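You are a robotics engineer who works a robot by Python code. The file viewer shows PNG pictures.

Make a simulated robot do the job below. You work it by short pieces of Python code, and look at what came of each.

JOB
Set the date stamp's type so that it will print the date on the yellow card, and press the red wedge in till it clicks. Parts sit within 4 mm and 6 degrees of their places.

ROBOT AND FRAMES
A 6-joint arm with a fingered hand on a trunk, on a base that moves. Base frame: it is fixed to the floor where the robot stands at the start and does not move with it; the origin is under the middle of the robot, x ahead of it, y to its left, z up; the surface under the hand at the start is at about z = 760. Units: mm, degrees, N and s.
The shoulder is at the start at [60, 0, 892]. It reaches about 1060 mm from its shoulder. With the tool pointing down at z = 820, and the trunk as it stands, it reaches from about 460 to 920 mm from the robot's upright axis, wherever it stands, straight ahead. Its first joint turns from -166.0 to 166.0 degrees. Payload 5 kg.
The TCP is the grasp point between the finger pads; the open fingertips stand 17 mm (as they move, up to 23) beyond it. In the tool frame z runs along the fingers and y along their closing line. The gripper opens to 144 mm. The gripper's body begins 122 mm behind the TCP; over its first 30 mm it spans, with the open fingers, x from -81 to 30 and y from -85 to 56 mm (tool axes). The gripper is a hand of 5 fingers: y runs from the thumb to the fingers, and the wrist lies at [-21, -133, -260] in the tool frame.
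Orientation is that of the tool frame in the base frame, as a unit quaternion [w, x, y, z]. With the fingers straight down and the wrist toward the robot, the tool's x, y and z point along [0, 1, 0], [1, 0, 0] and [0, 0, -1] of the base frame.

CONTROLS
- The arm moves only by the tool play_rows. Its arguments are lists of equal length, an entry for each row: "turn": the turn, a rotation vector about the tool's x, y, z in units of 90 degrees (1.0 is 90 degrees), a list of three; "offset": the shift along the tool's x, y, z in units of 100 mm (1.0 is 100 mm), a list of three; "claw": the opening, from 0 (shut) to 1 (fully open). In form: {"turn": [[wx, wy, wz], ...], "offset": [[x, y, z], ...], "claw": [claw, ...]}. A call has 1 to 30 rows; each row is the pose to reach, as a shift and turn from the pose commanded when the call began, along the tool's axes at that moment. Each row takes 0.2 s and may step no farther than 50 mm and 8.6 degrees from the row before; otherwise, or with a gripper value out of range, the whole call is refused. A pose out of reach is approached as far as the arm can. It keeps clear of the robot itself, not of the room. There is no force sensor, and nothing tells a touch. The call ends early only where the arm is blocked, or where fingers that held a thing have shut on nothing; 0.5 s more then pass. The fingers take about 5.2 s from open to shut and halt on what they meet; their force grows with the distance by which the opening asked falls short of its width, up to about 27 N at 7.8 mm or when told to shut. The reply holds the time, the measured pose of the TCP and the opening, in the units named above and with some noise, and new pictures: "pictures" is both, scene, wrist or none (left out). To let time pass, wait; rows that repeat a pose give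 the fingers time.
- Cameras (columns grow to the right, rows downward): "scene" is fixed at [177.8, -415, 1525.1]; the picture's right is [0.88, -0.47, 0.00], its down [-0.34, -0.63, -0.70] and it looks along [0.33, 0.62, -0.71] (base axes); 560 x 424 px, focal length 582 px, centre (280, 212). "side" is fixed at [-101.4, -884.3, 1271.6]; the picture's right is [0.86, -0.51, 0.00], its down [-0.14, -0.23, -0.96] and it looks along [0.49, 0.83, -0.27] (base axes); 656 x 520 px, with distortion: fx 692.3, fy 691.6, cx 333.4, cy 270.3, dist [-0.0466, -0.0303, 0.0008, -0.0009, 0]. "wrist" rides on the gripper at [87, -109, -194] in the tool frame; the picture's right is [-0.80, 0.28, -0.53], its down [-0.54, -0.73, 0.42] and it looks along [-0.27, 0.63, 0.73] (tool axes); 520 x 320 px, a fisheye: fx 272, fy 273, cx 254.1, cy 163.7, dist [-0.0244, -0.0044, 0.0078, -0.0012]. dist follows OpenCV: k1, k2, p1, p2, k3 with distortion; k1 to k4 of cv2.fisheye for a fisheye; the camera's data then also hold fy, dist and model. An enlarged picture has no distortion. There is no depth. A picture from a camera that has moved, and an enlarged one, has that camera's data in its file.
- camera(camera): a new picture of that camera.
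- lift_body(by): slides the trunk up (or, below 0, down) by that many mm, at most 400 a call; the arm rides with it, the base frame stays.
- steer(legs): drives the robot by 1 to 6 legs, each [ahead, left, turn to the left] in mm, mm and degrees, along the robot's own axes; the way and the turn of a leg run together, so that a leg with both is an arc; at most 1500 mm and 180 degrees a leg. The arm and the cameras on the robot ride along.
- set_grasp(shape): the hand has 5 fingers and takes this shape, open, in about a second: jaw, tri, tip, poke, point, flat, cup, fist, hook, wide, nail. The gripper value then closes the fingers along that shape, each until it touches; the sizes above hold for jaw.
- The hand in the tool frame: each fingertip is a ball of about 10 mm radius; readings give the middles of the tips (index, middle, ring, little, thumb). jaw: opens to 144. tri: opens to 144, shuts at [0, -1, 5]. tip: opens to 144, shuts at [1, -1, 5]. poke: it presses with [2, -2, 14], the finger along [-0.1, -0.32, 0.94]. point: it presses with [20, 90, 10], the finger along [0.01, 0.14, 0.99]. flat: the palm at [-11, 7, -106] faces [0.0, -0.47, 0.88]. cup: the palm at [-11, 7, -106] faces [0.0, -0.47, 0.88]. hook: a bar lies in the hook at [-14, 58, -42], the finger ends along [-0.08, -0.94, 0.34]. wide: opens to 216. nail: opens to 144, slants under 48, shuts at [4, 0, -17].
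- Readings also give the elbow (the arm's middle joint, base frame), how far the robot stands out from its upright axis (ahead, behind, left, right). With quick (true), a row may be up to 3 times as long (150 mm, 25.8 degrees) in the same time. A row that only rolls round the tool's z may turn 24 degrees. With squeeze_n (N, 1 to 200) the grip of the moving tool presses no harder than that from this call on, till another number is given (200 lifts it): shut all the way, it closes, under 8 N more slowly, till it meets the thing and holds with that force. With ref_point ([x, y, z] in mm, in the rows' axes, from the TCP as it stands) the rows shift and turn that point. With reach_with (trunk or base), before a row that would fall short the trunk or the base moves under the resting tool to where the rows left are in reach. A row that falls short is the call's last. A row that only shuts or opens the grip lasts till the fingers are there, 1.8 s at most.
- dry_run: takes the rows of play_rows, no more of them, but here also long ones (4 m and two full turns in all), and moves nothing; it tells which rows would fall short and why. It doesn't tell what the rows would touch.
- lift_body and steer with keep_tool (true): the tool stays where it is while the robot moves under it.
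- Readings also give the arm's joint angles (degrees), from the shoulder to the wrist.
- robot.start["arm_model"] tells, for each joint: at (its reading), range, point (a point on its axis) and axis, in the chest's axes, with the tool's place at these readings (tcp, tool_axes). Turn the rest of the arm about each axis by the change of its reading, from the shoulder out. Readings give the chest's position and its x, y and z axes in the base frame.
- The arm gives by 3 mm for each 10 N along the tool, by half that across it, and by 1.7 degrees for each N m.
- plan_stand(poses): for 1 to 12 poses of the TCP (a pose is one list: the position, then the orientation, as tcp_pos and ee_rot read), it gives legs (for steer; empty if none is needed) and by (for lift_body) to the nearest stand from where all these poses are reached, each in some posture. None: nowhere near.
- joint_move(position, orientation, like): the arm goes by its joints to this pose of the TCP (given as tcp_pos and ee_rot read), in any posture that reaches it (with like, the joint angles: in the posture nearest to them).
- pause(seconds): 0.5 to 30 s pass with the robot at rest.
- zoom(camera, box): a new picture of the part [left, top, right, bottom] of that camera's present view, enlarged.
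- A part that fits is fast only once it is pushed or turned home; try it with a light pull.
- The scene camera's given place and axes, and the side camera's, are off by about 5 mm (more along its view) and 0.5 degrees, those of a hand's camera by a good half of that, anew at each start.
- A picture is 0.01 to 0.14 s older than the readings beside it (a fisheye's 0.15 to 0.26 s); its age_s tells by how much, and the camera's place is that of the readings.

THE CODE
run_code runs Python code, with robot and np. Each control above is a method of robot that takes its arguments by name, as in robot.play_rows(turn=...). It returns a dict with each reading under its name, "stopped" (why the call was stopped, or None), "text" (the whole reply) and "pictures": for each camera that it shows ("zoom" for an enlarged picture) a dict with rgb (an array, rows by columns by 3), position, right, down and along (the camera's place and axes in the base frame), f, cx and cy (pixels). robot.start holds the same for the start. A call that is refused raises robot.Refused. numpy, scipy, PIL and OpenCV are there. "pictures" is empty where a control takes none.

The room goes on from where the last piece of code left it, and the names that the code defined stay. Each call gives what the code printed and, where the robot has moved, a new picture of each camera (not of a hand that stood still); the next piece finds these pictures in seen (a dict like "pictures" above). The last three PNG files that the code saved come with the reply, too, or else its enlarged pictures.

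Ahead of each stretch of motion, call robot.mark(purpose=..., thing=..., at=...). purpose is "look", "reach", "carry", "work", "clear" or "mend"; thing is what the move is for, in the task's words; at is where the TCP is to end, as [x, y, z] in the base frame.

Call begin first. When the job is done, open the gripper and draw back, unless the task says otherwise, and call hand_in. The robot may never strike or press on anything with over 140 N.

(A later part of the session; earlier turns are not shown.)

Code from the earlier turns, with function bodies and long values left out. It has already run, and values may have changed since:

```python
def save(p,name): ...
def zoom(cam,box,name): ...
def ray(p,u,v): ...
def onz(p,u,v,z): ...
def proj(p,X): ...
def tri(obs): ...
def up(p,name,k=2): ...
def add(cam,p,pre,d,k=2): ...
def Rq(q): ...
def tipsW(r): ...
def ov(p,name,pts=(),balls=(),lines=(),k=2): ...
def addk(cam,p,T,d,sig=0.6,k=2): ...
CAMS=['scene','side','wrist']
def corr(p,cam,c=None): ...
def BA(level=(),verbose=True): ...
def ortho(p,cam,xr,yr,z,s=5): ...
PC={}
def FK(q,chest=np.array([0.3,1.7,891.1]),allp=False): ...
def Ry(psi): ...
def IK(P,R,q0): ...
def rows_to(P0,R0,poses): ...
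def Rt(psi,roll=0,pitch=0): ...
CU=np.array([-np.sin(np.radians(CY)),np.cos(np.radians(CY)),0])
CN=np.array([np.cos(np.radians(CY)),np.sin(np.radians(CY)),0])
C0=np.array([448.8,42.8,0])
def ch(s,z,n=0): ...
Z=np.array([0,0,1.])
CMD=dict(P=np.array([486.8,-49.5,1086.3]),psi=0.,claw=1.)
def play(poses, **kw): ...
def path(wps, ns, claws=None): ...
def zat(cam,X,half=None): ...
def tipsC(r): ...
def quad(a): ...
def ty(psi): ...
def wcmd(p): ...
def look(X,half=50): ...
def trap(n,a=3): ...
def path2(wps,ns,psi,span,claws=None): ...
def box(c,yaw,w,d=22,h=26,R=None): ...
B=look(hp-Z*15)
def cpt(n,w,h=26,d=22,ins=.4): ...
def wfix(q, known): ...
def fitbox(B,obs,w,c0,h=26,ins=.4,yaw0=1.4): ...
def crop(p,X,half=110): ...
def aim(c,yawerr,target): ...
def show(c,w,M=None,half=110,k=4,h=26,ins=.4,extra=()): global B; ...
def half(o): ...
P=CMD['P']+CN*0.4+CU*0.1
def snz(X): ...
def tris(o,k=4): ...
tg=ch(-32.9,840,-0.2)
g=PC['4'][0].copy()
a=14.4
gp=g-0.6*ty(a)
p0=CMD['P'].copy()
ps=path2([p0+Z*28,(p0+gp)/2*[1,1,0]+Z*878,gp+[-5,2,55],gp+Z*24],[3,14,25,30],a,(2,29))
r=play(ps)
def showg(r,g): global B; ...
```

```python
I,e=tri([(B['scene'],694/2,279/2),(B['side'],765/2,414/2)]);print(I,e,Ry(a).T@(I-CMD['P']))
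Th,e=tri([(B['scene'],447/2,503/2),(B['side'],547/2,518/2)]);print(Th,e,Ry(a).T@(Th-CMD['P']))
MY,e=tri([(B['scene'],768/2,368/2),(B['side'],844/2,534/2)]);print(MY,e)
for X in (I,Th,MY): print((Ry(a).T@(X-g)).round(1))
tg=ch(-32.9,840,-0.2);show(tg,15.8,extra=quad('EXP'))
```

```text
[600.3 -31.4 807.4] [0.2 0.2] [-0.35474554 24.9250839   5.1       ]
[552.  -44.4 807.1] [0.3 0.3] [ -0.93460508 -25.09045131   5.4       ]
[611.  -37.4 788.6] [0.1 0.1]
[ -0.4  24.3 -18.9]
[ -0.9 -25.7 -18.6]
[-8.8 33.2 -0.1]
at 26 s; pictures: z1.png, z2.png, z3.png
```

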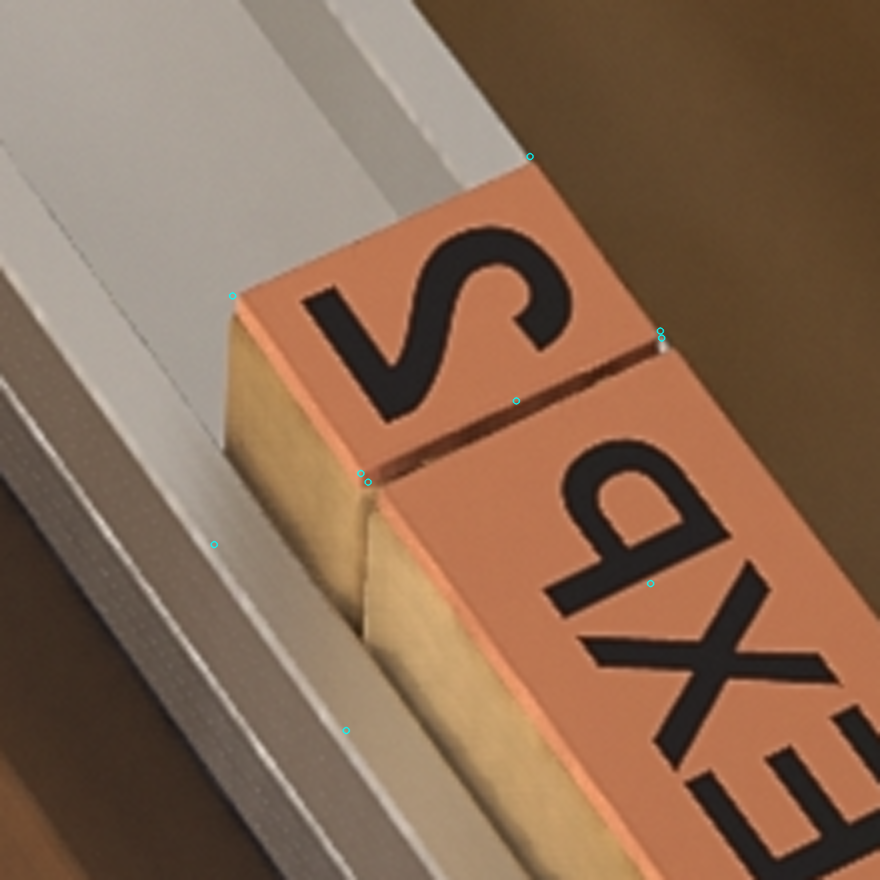

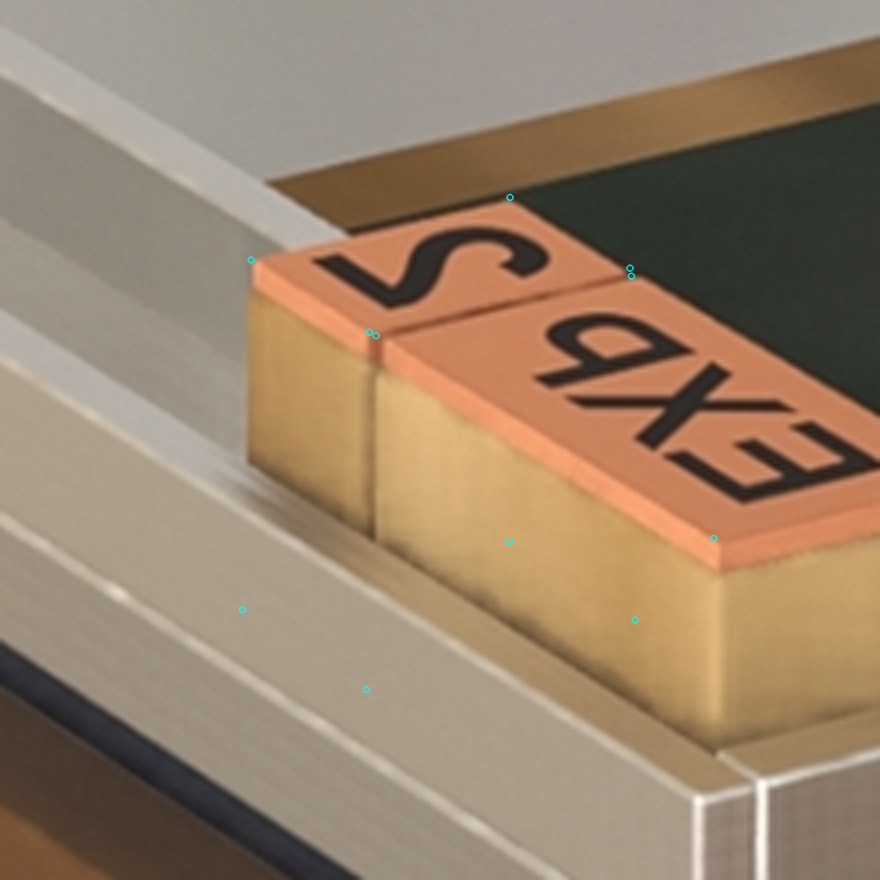

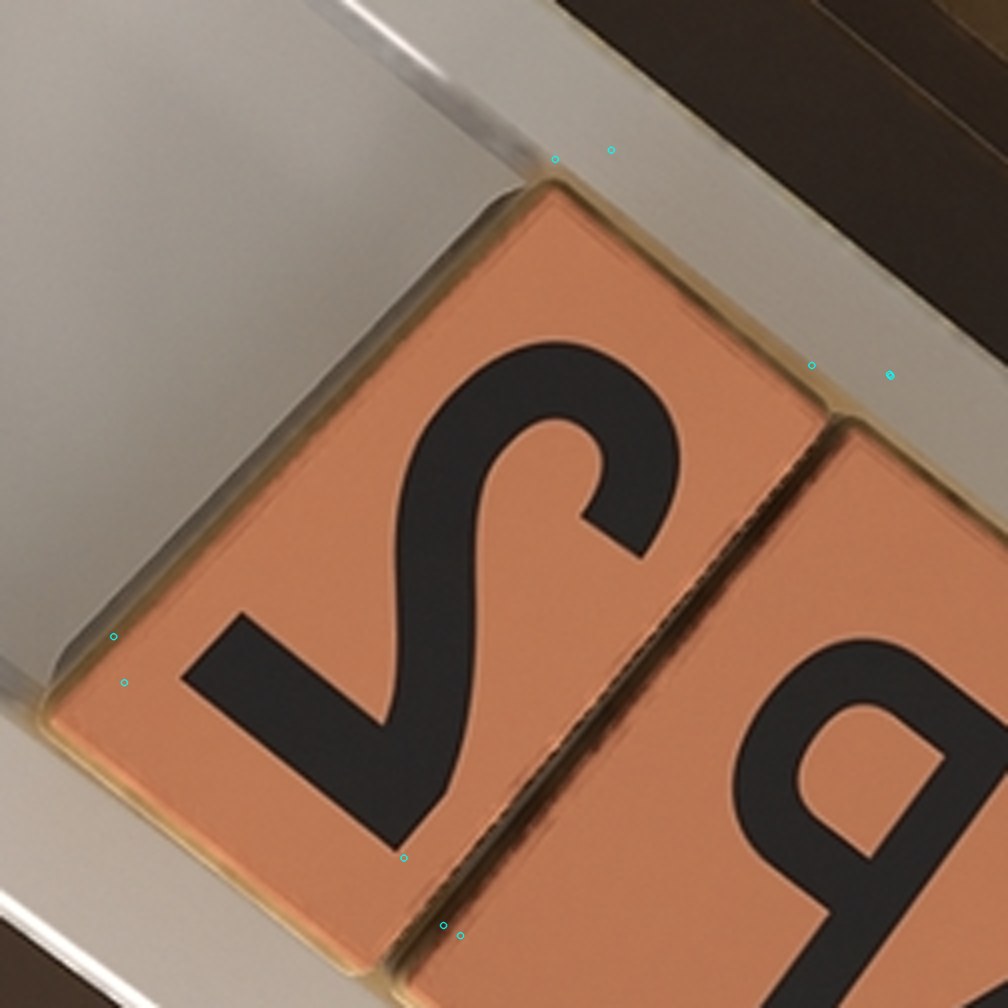

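```python
def tx(psi): return Ry(psi)[:,0]
def ok(ps):
    t=robot.dry_run(**rows_to(CMD['P'],Ry(CMD['psi']),[(P,Ry(a_),c) for P,a_,c in ps]))['text'];assert t.startswith('every'),t
    return ps
gp=g-1.2*ty(a)+1.2*tx(a)-Z*0.0
r=play(path2([gp+Z*18,gp],[1,4],a,(0,1))+[(gp,a,0.0)],squeeze_n=8)
assert 17<r['gripper_width']<24
hp=ch(-12.5,855.5,-0.5)
robot.mark(purpose='carry',thing='type 4',at=list(ch(-16,840.5)))
r=play(ok(path2([gp+[-2,0,42],(gp+hp)/2*[1,1,0]+Z*874,ch(-8,874,4),hp],[3,7,11,14],1.4-5,(2,11))))
tg=ch(-14,855.5,0);show(tg,15.8)
```

```text
t 28.7 stopped None cmd [575.2 -36.2 788.5] 14.4 err [-0.3 -1.6  1. ] [ 0.07  0.09 -0.02] w 20.6 tips [0.7, 19.7, 5.2] [-0.4, -19.3, 3.9] q [11.7, 7.3, 0.0, 115.3, 26.4, 32.2, -60.9]
t 32.5 stopped None cmd [448.6  30.3 855.5] -3.6 err [ 0.5 -0.2  1.1] [-0.24  0.25 -0.21] w 19.5 tips [0.7, 19.7, 5.2] [-0.4, -19.3, 3.9] q [-3.3, -20.9, 0.0, 133.1, -17.7, 36.5, 3.3]
at 33 s; pictures: scene, wrist, side, z1.png, z2.png, z3.png
```

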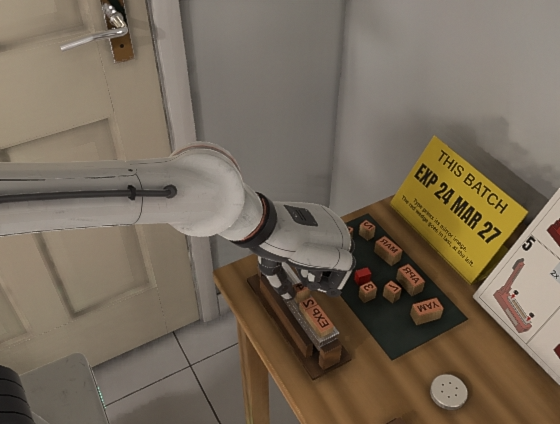

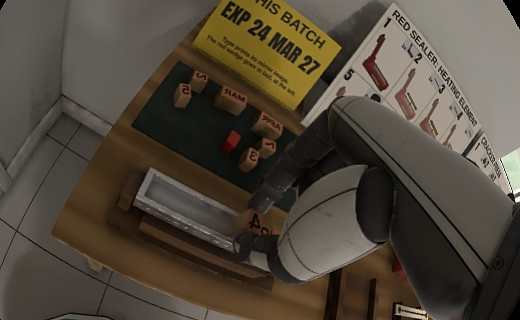

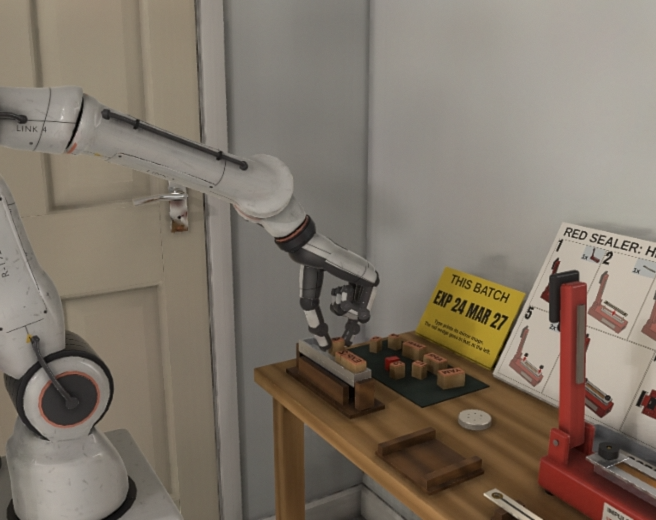

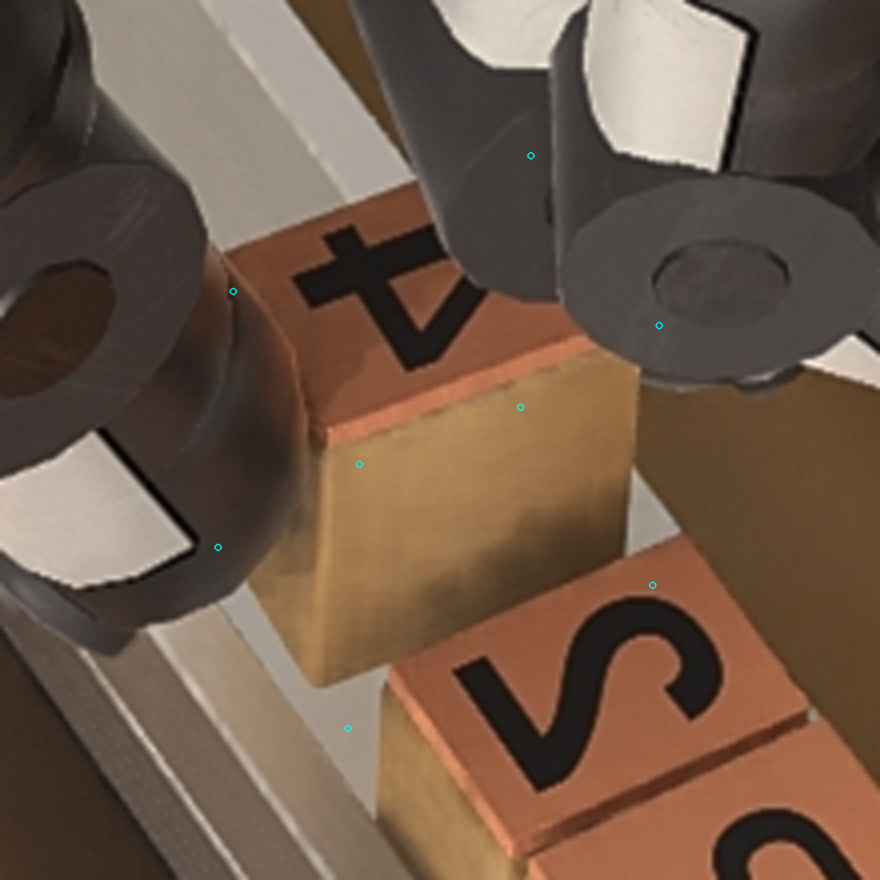

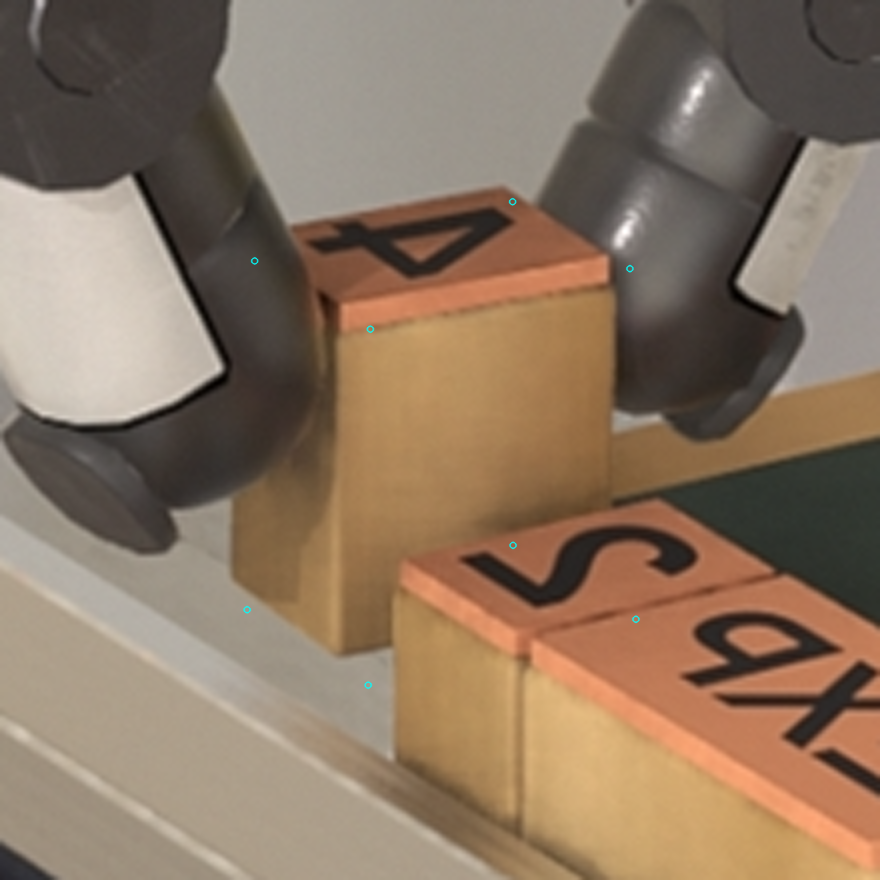

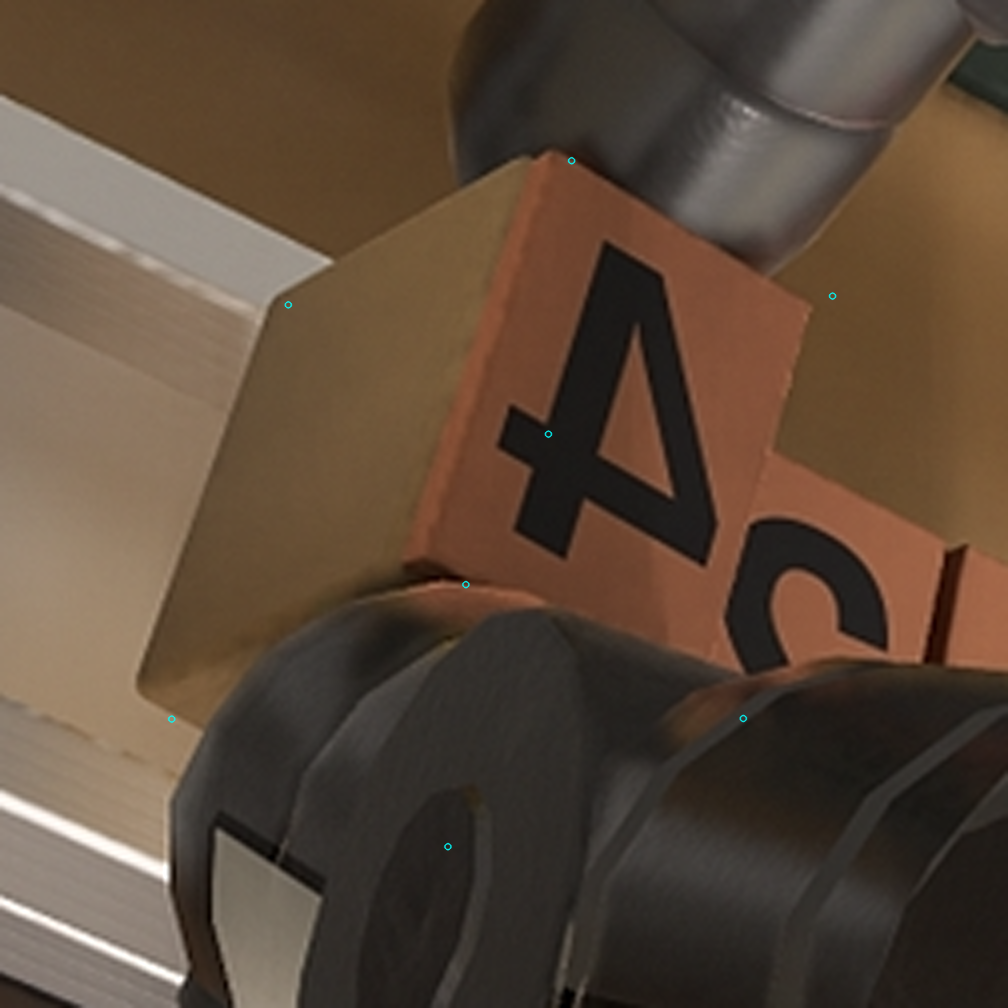

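```python
obs=half(dict(scene=dict(B=(328,429),L=(225,252),Bb=(318,688)),side=dict(T=(505,187),R=(608,255),B=(342,304),Bb=(339,656),Lb=(232,577))))
c,M=fitbox(B,obs,15.8,tg)
tris(dict(scene=dict(T=(683,536),L=(388,663)),side=dict(T=(660,499),L=(401,561))))
```

```text
top s,n,z [-12.25  -0.21 856.54] bottom [-12.09  -0.44 830.54] yaw,about n,about s [-3.6  0.4  0.5] rms 0.19
T [-26.15  10.06 840.2 ] [0. 0.]
L [-25.15 -10.42 839.7 ] [0. 0.]
at 33 s; pictures: none, as the robot has not moved
```

```python
tg=ch(-16.2,852.3,0)
P,a=aim(ch(-12.2,856.54,-0.35),-3.8,tg)
r=play(path2([P],[2],a,(0,2)))
show(tg,15.8)
```

```text
t 33.3 stopped None cmd [449.1  26.3 851.3] 0.2 err [ 0.8 -0.2  0.7] [ 0.24  0.08 -0.2 ] w 19.0 tips [0.7, 19.7, 5.2] [1.1, -19.4, 4.0] q [-0.5, -20.4, 0.0, 133.4, -9.2, 34.9, -8.2]
at 33 s; pictures: scene, wrist, side, z1.png, z2.png, z3.png
```

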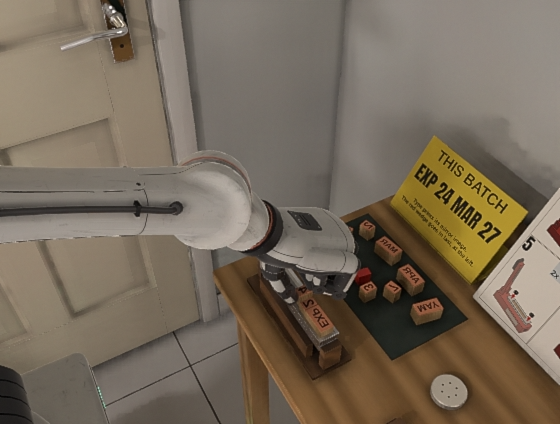

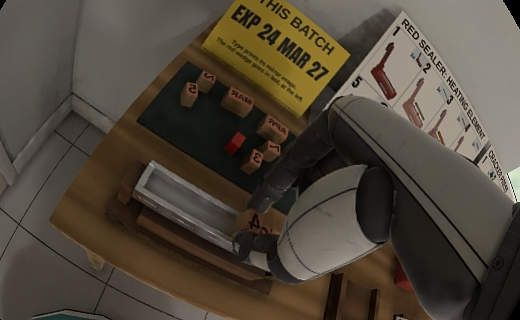

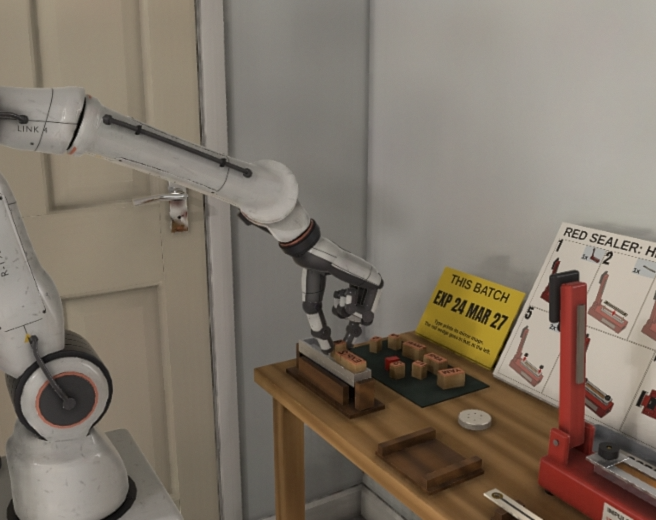

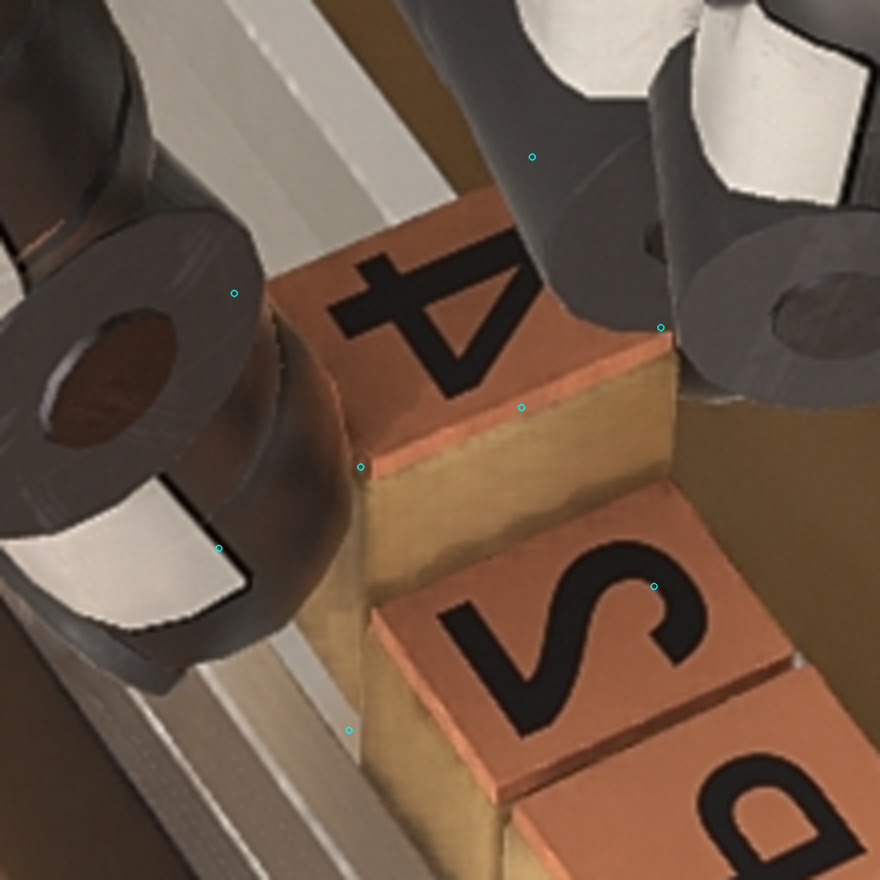

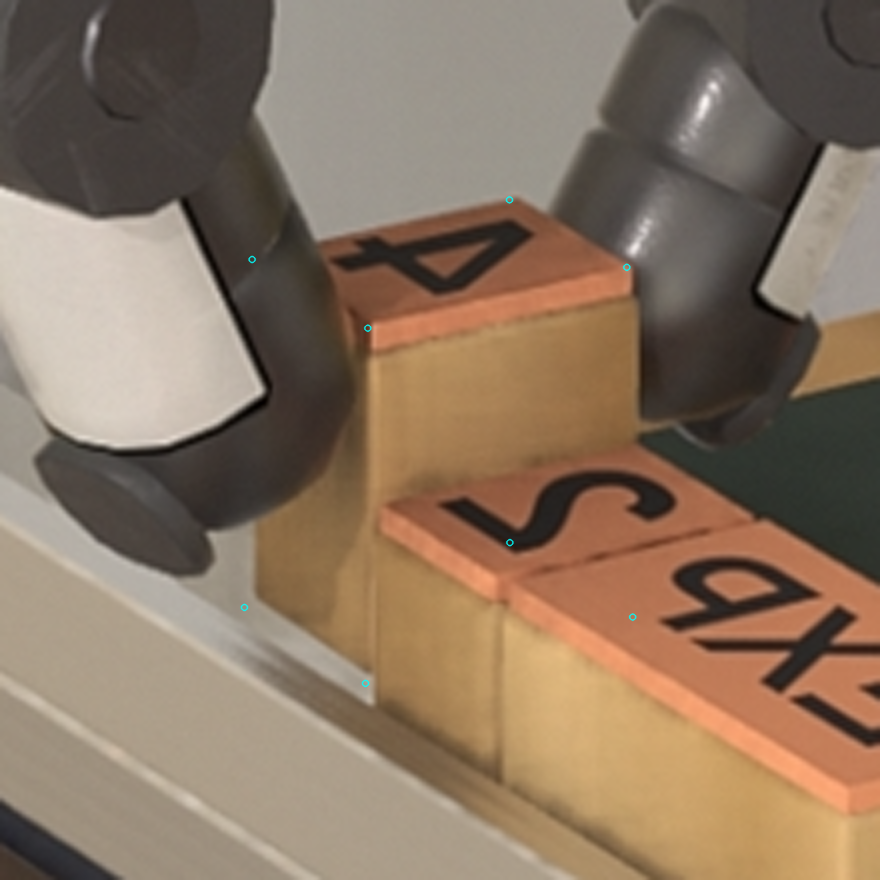

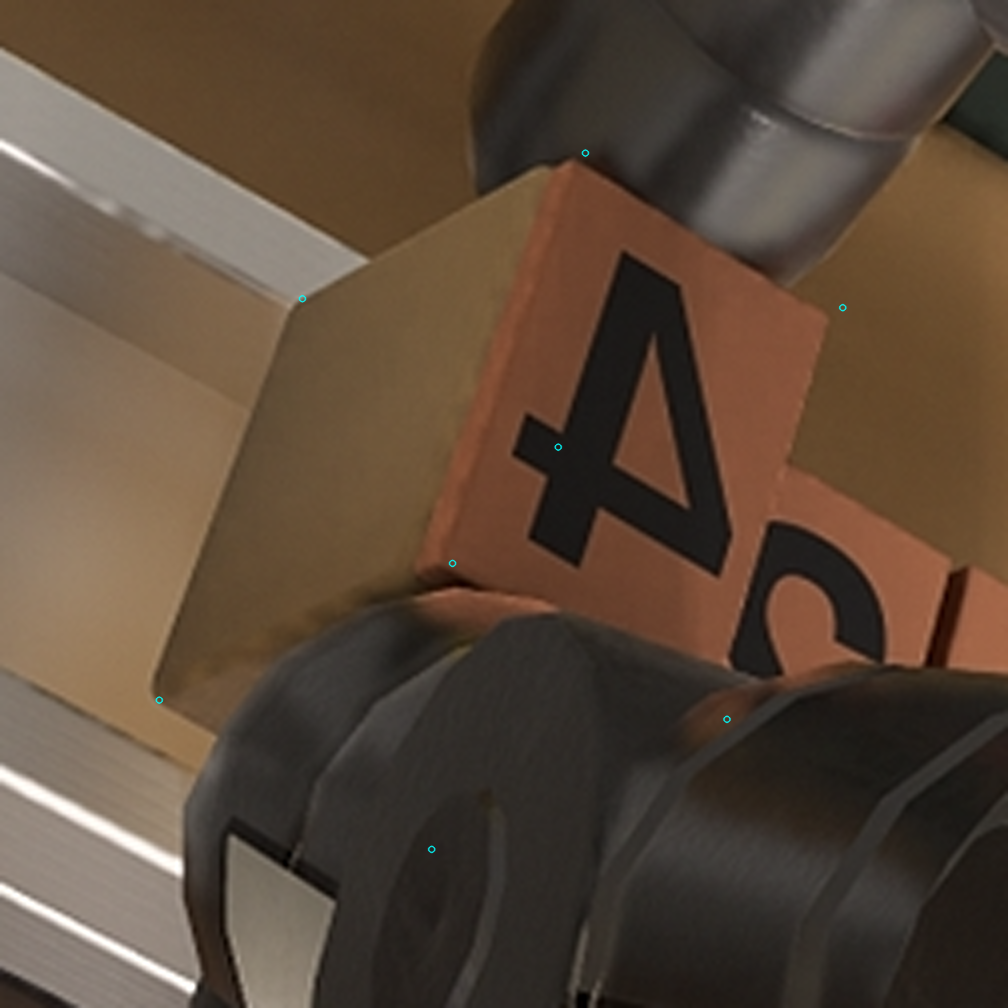

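```python
obs=half(dict(scene=dict(B=(372,462),R=(673,331),Bb=(361,718)),side=dict(T=(520,196),R=(631,268),B=(375,323),Bb=(371,675),Lb=(255,596))))
c,M=fitbox(B,obs,15.8,tg)
s_,n_,z_=snz(c-M[:,2]*20)
assert abs(n_)<1.2
P=CMD['P']-CN*n_*0.9
dz=c[2]-840.2
r=play(path2([P-Z*1.0,P-Z*(dz-1.5)+CU*(-16.8-s_),P-Z*dz+CU*(-17.7-s_)],[1,4,6],CMD['psi'],(0,2)))
tg=ch(-17.4,840,0);show(tg,15.8)
```

```text
top s,n,z [-16.53   0.58 852.61] bottom [-16.19   0.55 826.61] yaw,about n,about s [-0.6  0.7  0.1] rms 0.16
t 34.7 stopped None cmd [448.6  24.9 838.8] 0.2 err [0.3 0.3 0.7] [ 0.24 -0.08 -0.36] w 19.0 tips [0.7, 19.7, 5.2] [1.1, -19.4, 4.0] q [-0.3, -19.8, 0.0, 134.7, -8.4, 32.5, -7.7]
at 35 s; pictures: scene, wrist, side, z1.png, z2.png, z3.png
```

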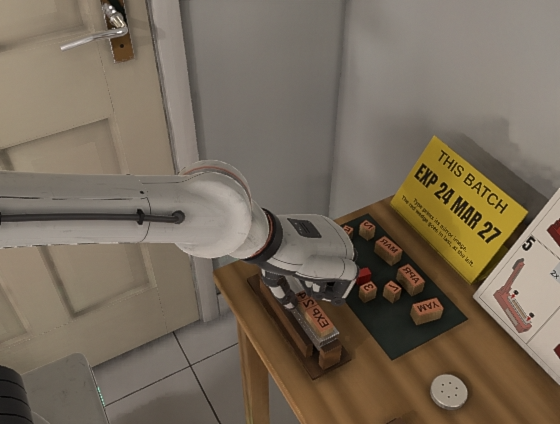

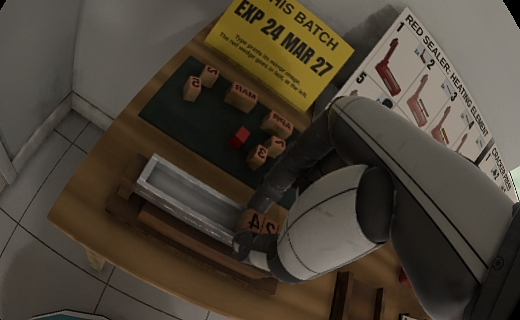

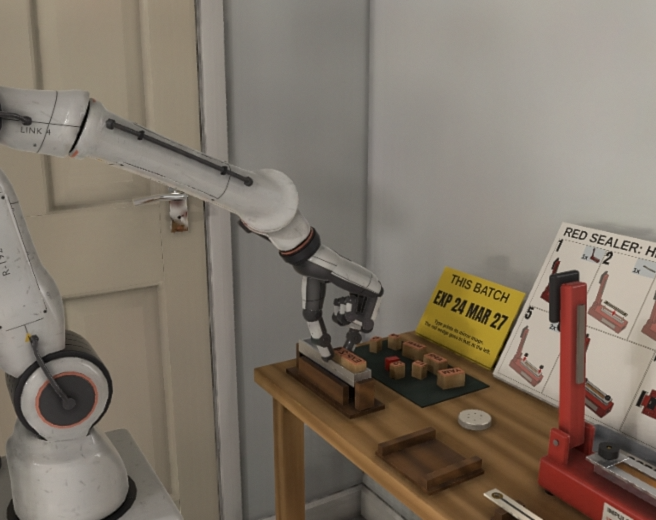

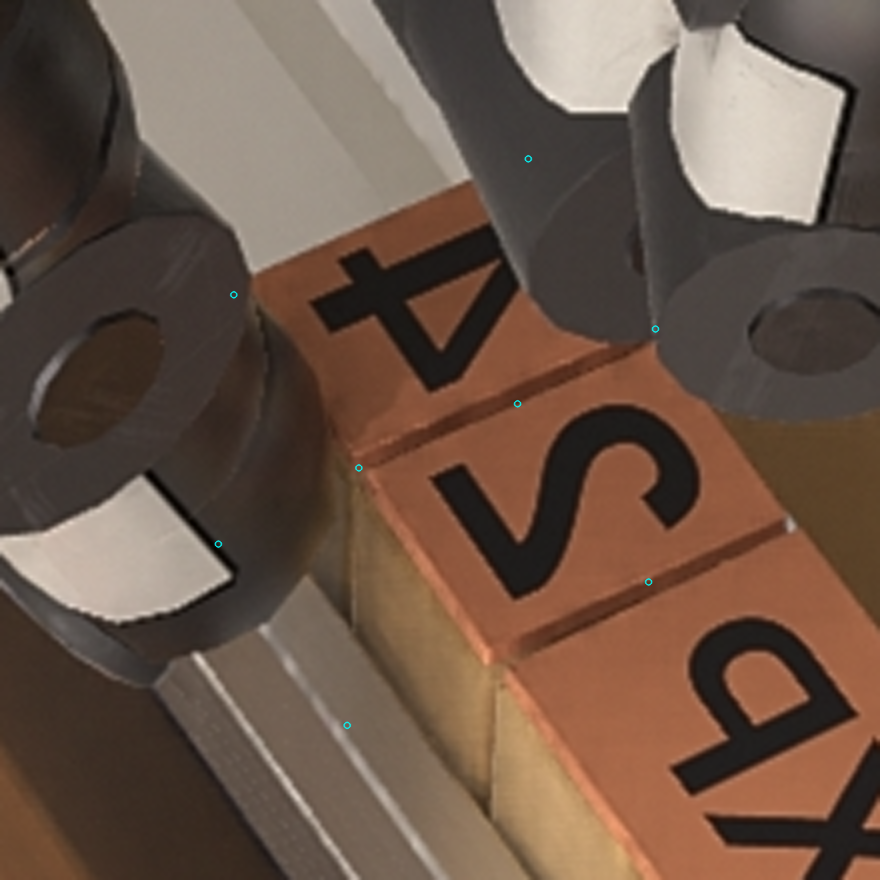

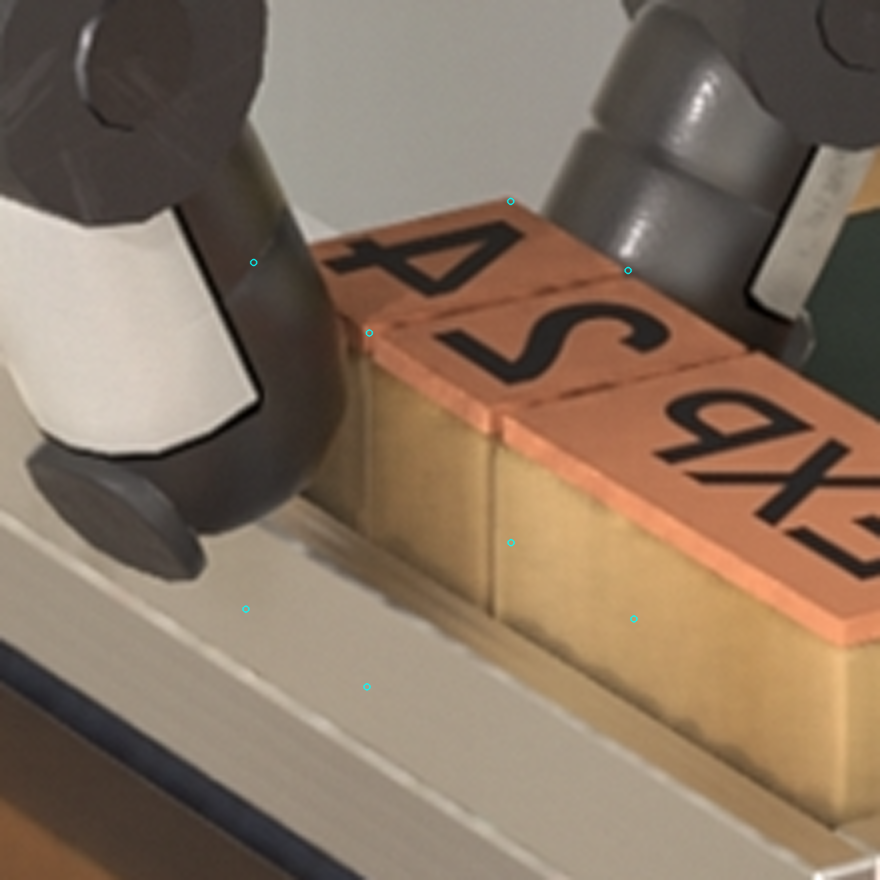

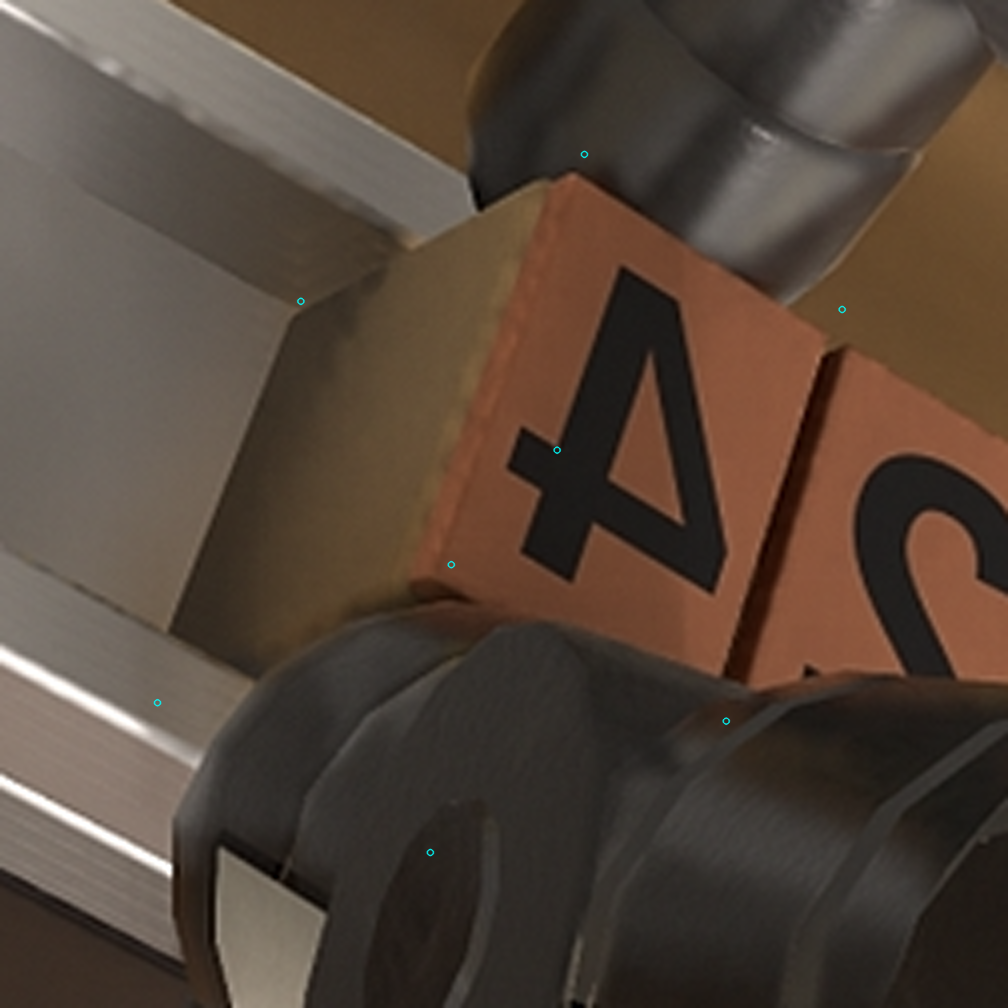

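```python
def release(th):
    robot.mark(purpose='clear',thing=th,at=list(CMD['P']))
    return play([(CMD['P'],CMD['psi'],0.22)])
release('type 4')
g=PC['MAR'][0].copy();g[2]=788.5;a=10.1;gp=g+0.3*tx(a)
robot.mark(purpose='reach',thing='type MAR',at=list(gp))
p0=CMD['P'].copy()
r=play(ok(path2([p0+Z*28,p0*[.6,.6,0]+gp*[.4,.4,0]+Z*872,gp+[-4,-1,38],gp+Z*18,gp],[3,6,11,13,16],a,(3,11)))+[(gp,a,0.0)],squeeze_n=8)
assert 17<r['gripper_width']<24
hp=ch(15,855,0)
robot.mark(purpose='carry',thing='type MAR',at=list(ch(11.5,840)))
r=play(ok(path2([gp+[-2,0,42],(gp+hp)/2*[1,1,0]+Z*872,ch(19,872,4),hp],[3,8,13,16],1.4,(3,13))))
tg=ch(15,855.5,0);show(tg,41.8,half=130)
```

```text
t 36.2 stopped None cmd [448.6  24.9 838.8] 0.2 err [-0.4 -0.8  0.3] [ 0.24  0.08 -0.36] w 34.0 tips [1.0, 27.0, 5.3] [-0.1, -27.2, 3.3] q [-0.3, -19.8, 0.0, 134.8, -8.5, 32.5, -7.6]
t 41.9 stopped None cmd [650.   80.5 788.5] 10.1 err [ 1.4 -0.8  1.8] [-0.01  0.16 -0.12] w 17.7 tips [1.5, 18.8, 5.7] [0.1, -20.4, 3.9] q [-3.9, 16.4, 0.0, 103.3, 2.3, 27.6, -20.4]
t 46.2 stopped None cmd [448.4  57.8 855. ] 1.4 err [ 1.7 -0.8 -0.5] [0.   0.   0.22] w 16.5 tips [1.2, 17.9, 5.9] [0.5, -20.5, 3.6] q [-5.9, -20.3, 0.0, 133.1, -14.2, 35.2, -1.2]
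at 46 s; pictures: scene, wrist, side, z1.png, z2.png, z3.png
```

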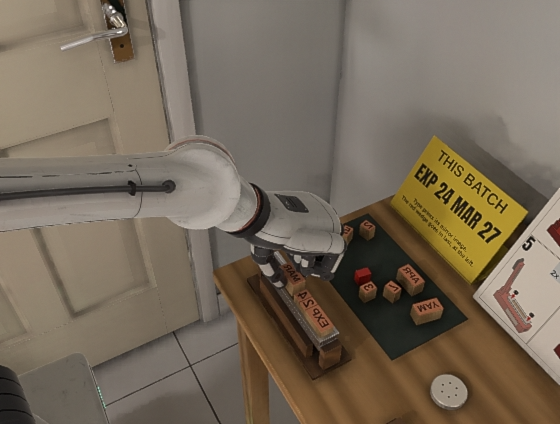

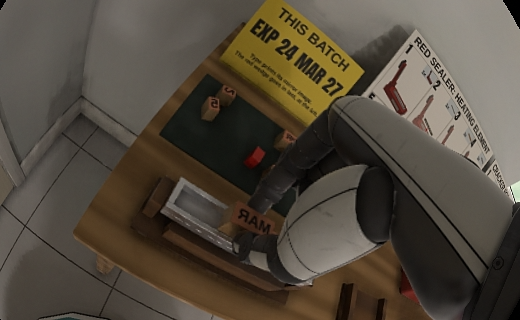

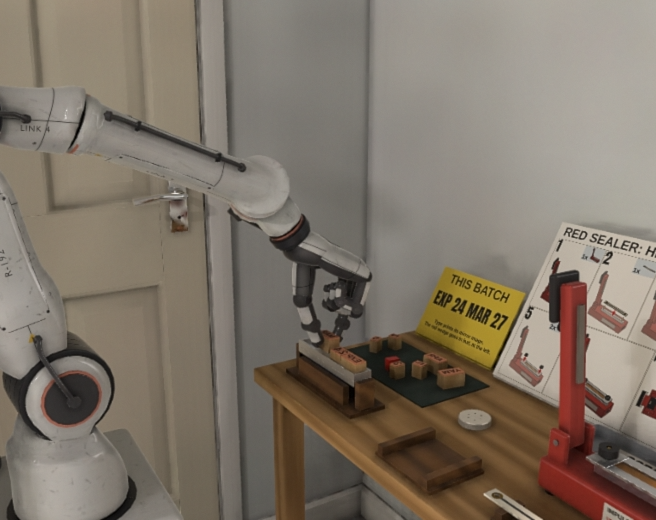

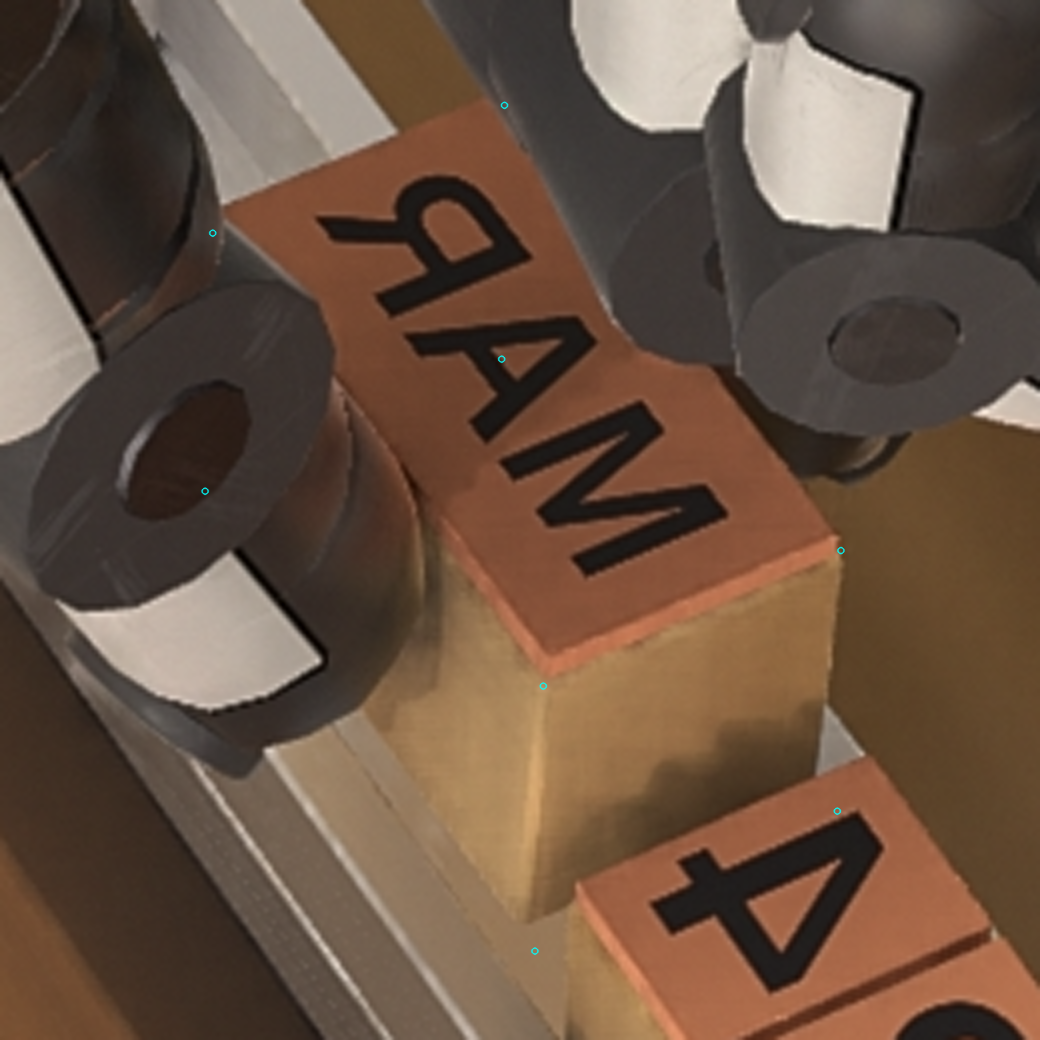

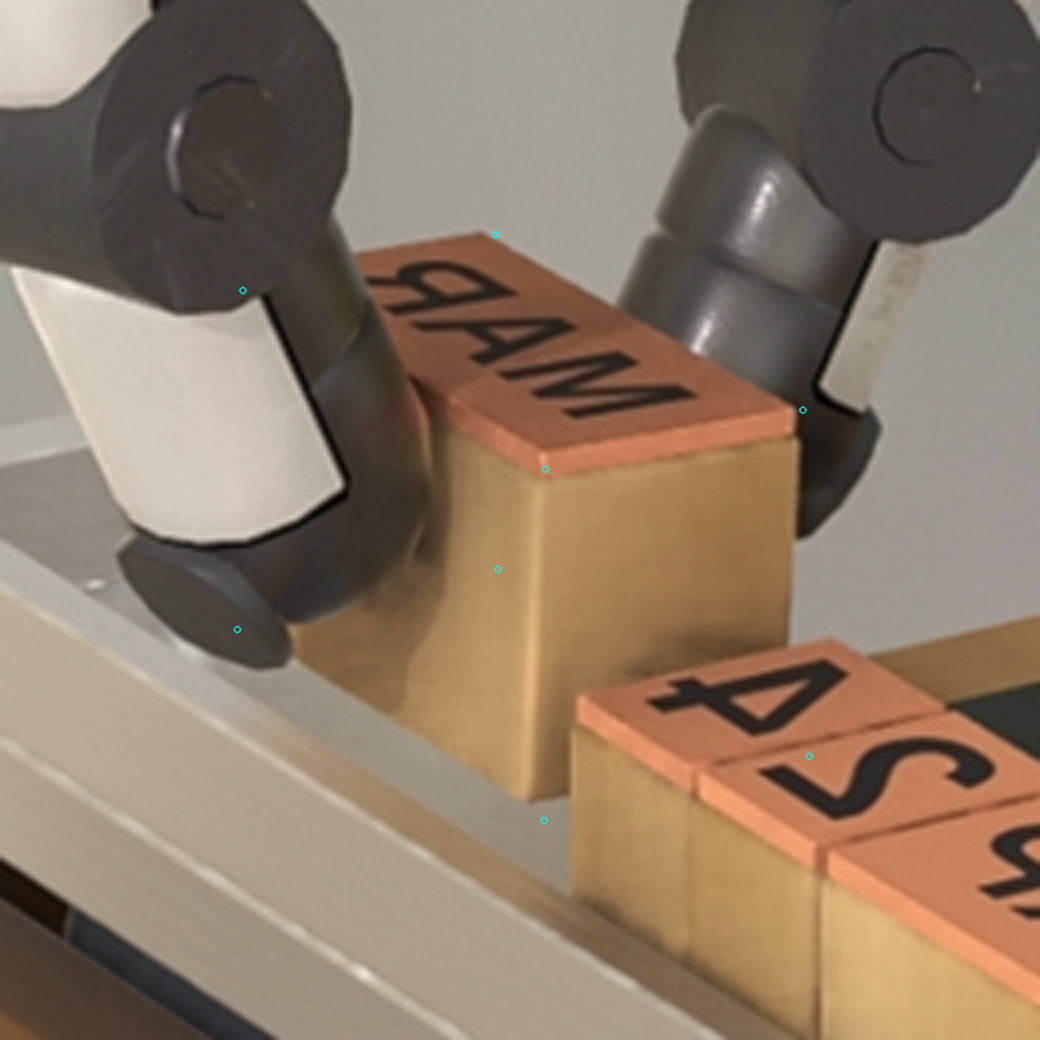

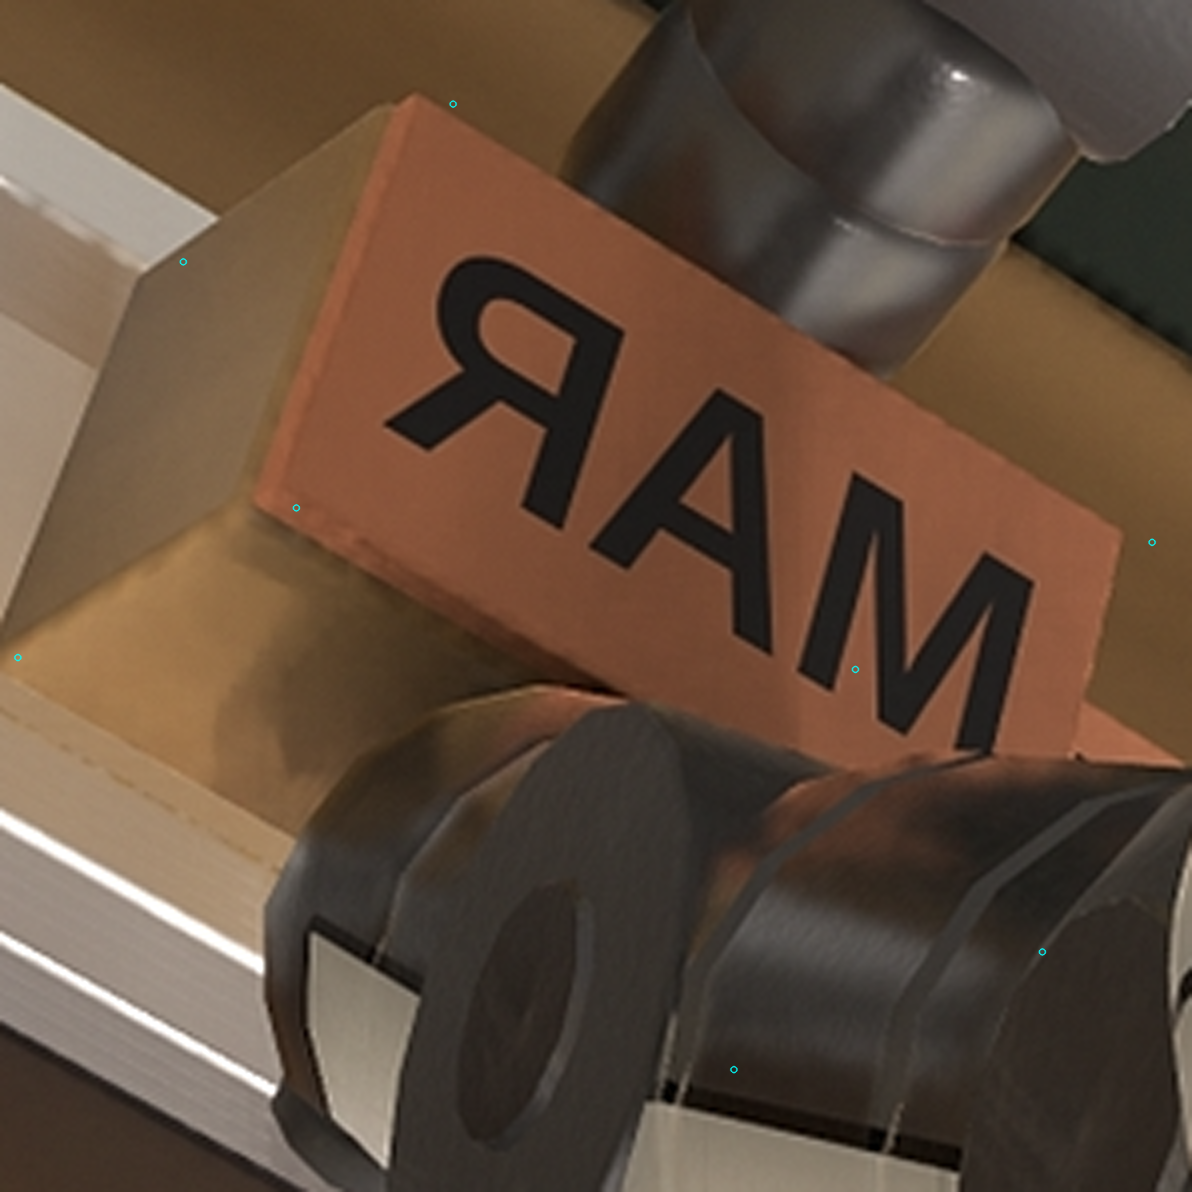

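```python
obs=half(dict(scene=dict(B=(552,657),L=(223,208),R=(837,535),Bb=(528,924)),side=dict(T=(486,231),R=(795,408),B=(547,453),Bb=(530,802))))
c,M=fitbox(B,obs,41.8,tg)
tris(dict(scene=dict(T=(869,756),L=(578,883)),side=dict(T=(832,637),L=(579,696))))
for i,k in enumerate(CAMS): ov(B[k],f'z{i+1}.png',lines=[box(c,0,41,21.2,R=M)[0],box(c,0,41.8,R=M)[1],quad('C')],k=4)
```

```text
top s,n,z [ 16.51   0.86 855.57] bottom [ 16.57  -0.33 829.59] yaw,about n,about s [0.5 0.1 2.6] rms 0.3
T [ -9.86  10.36 840.  ] [0.1 0.1]
L [ -9.26 -10.13 839.8 ] [0.1 0.1]
at 46 s; pictures: z1.png, z2.png, z3.png
```

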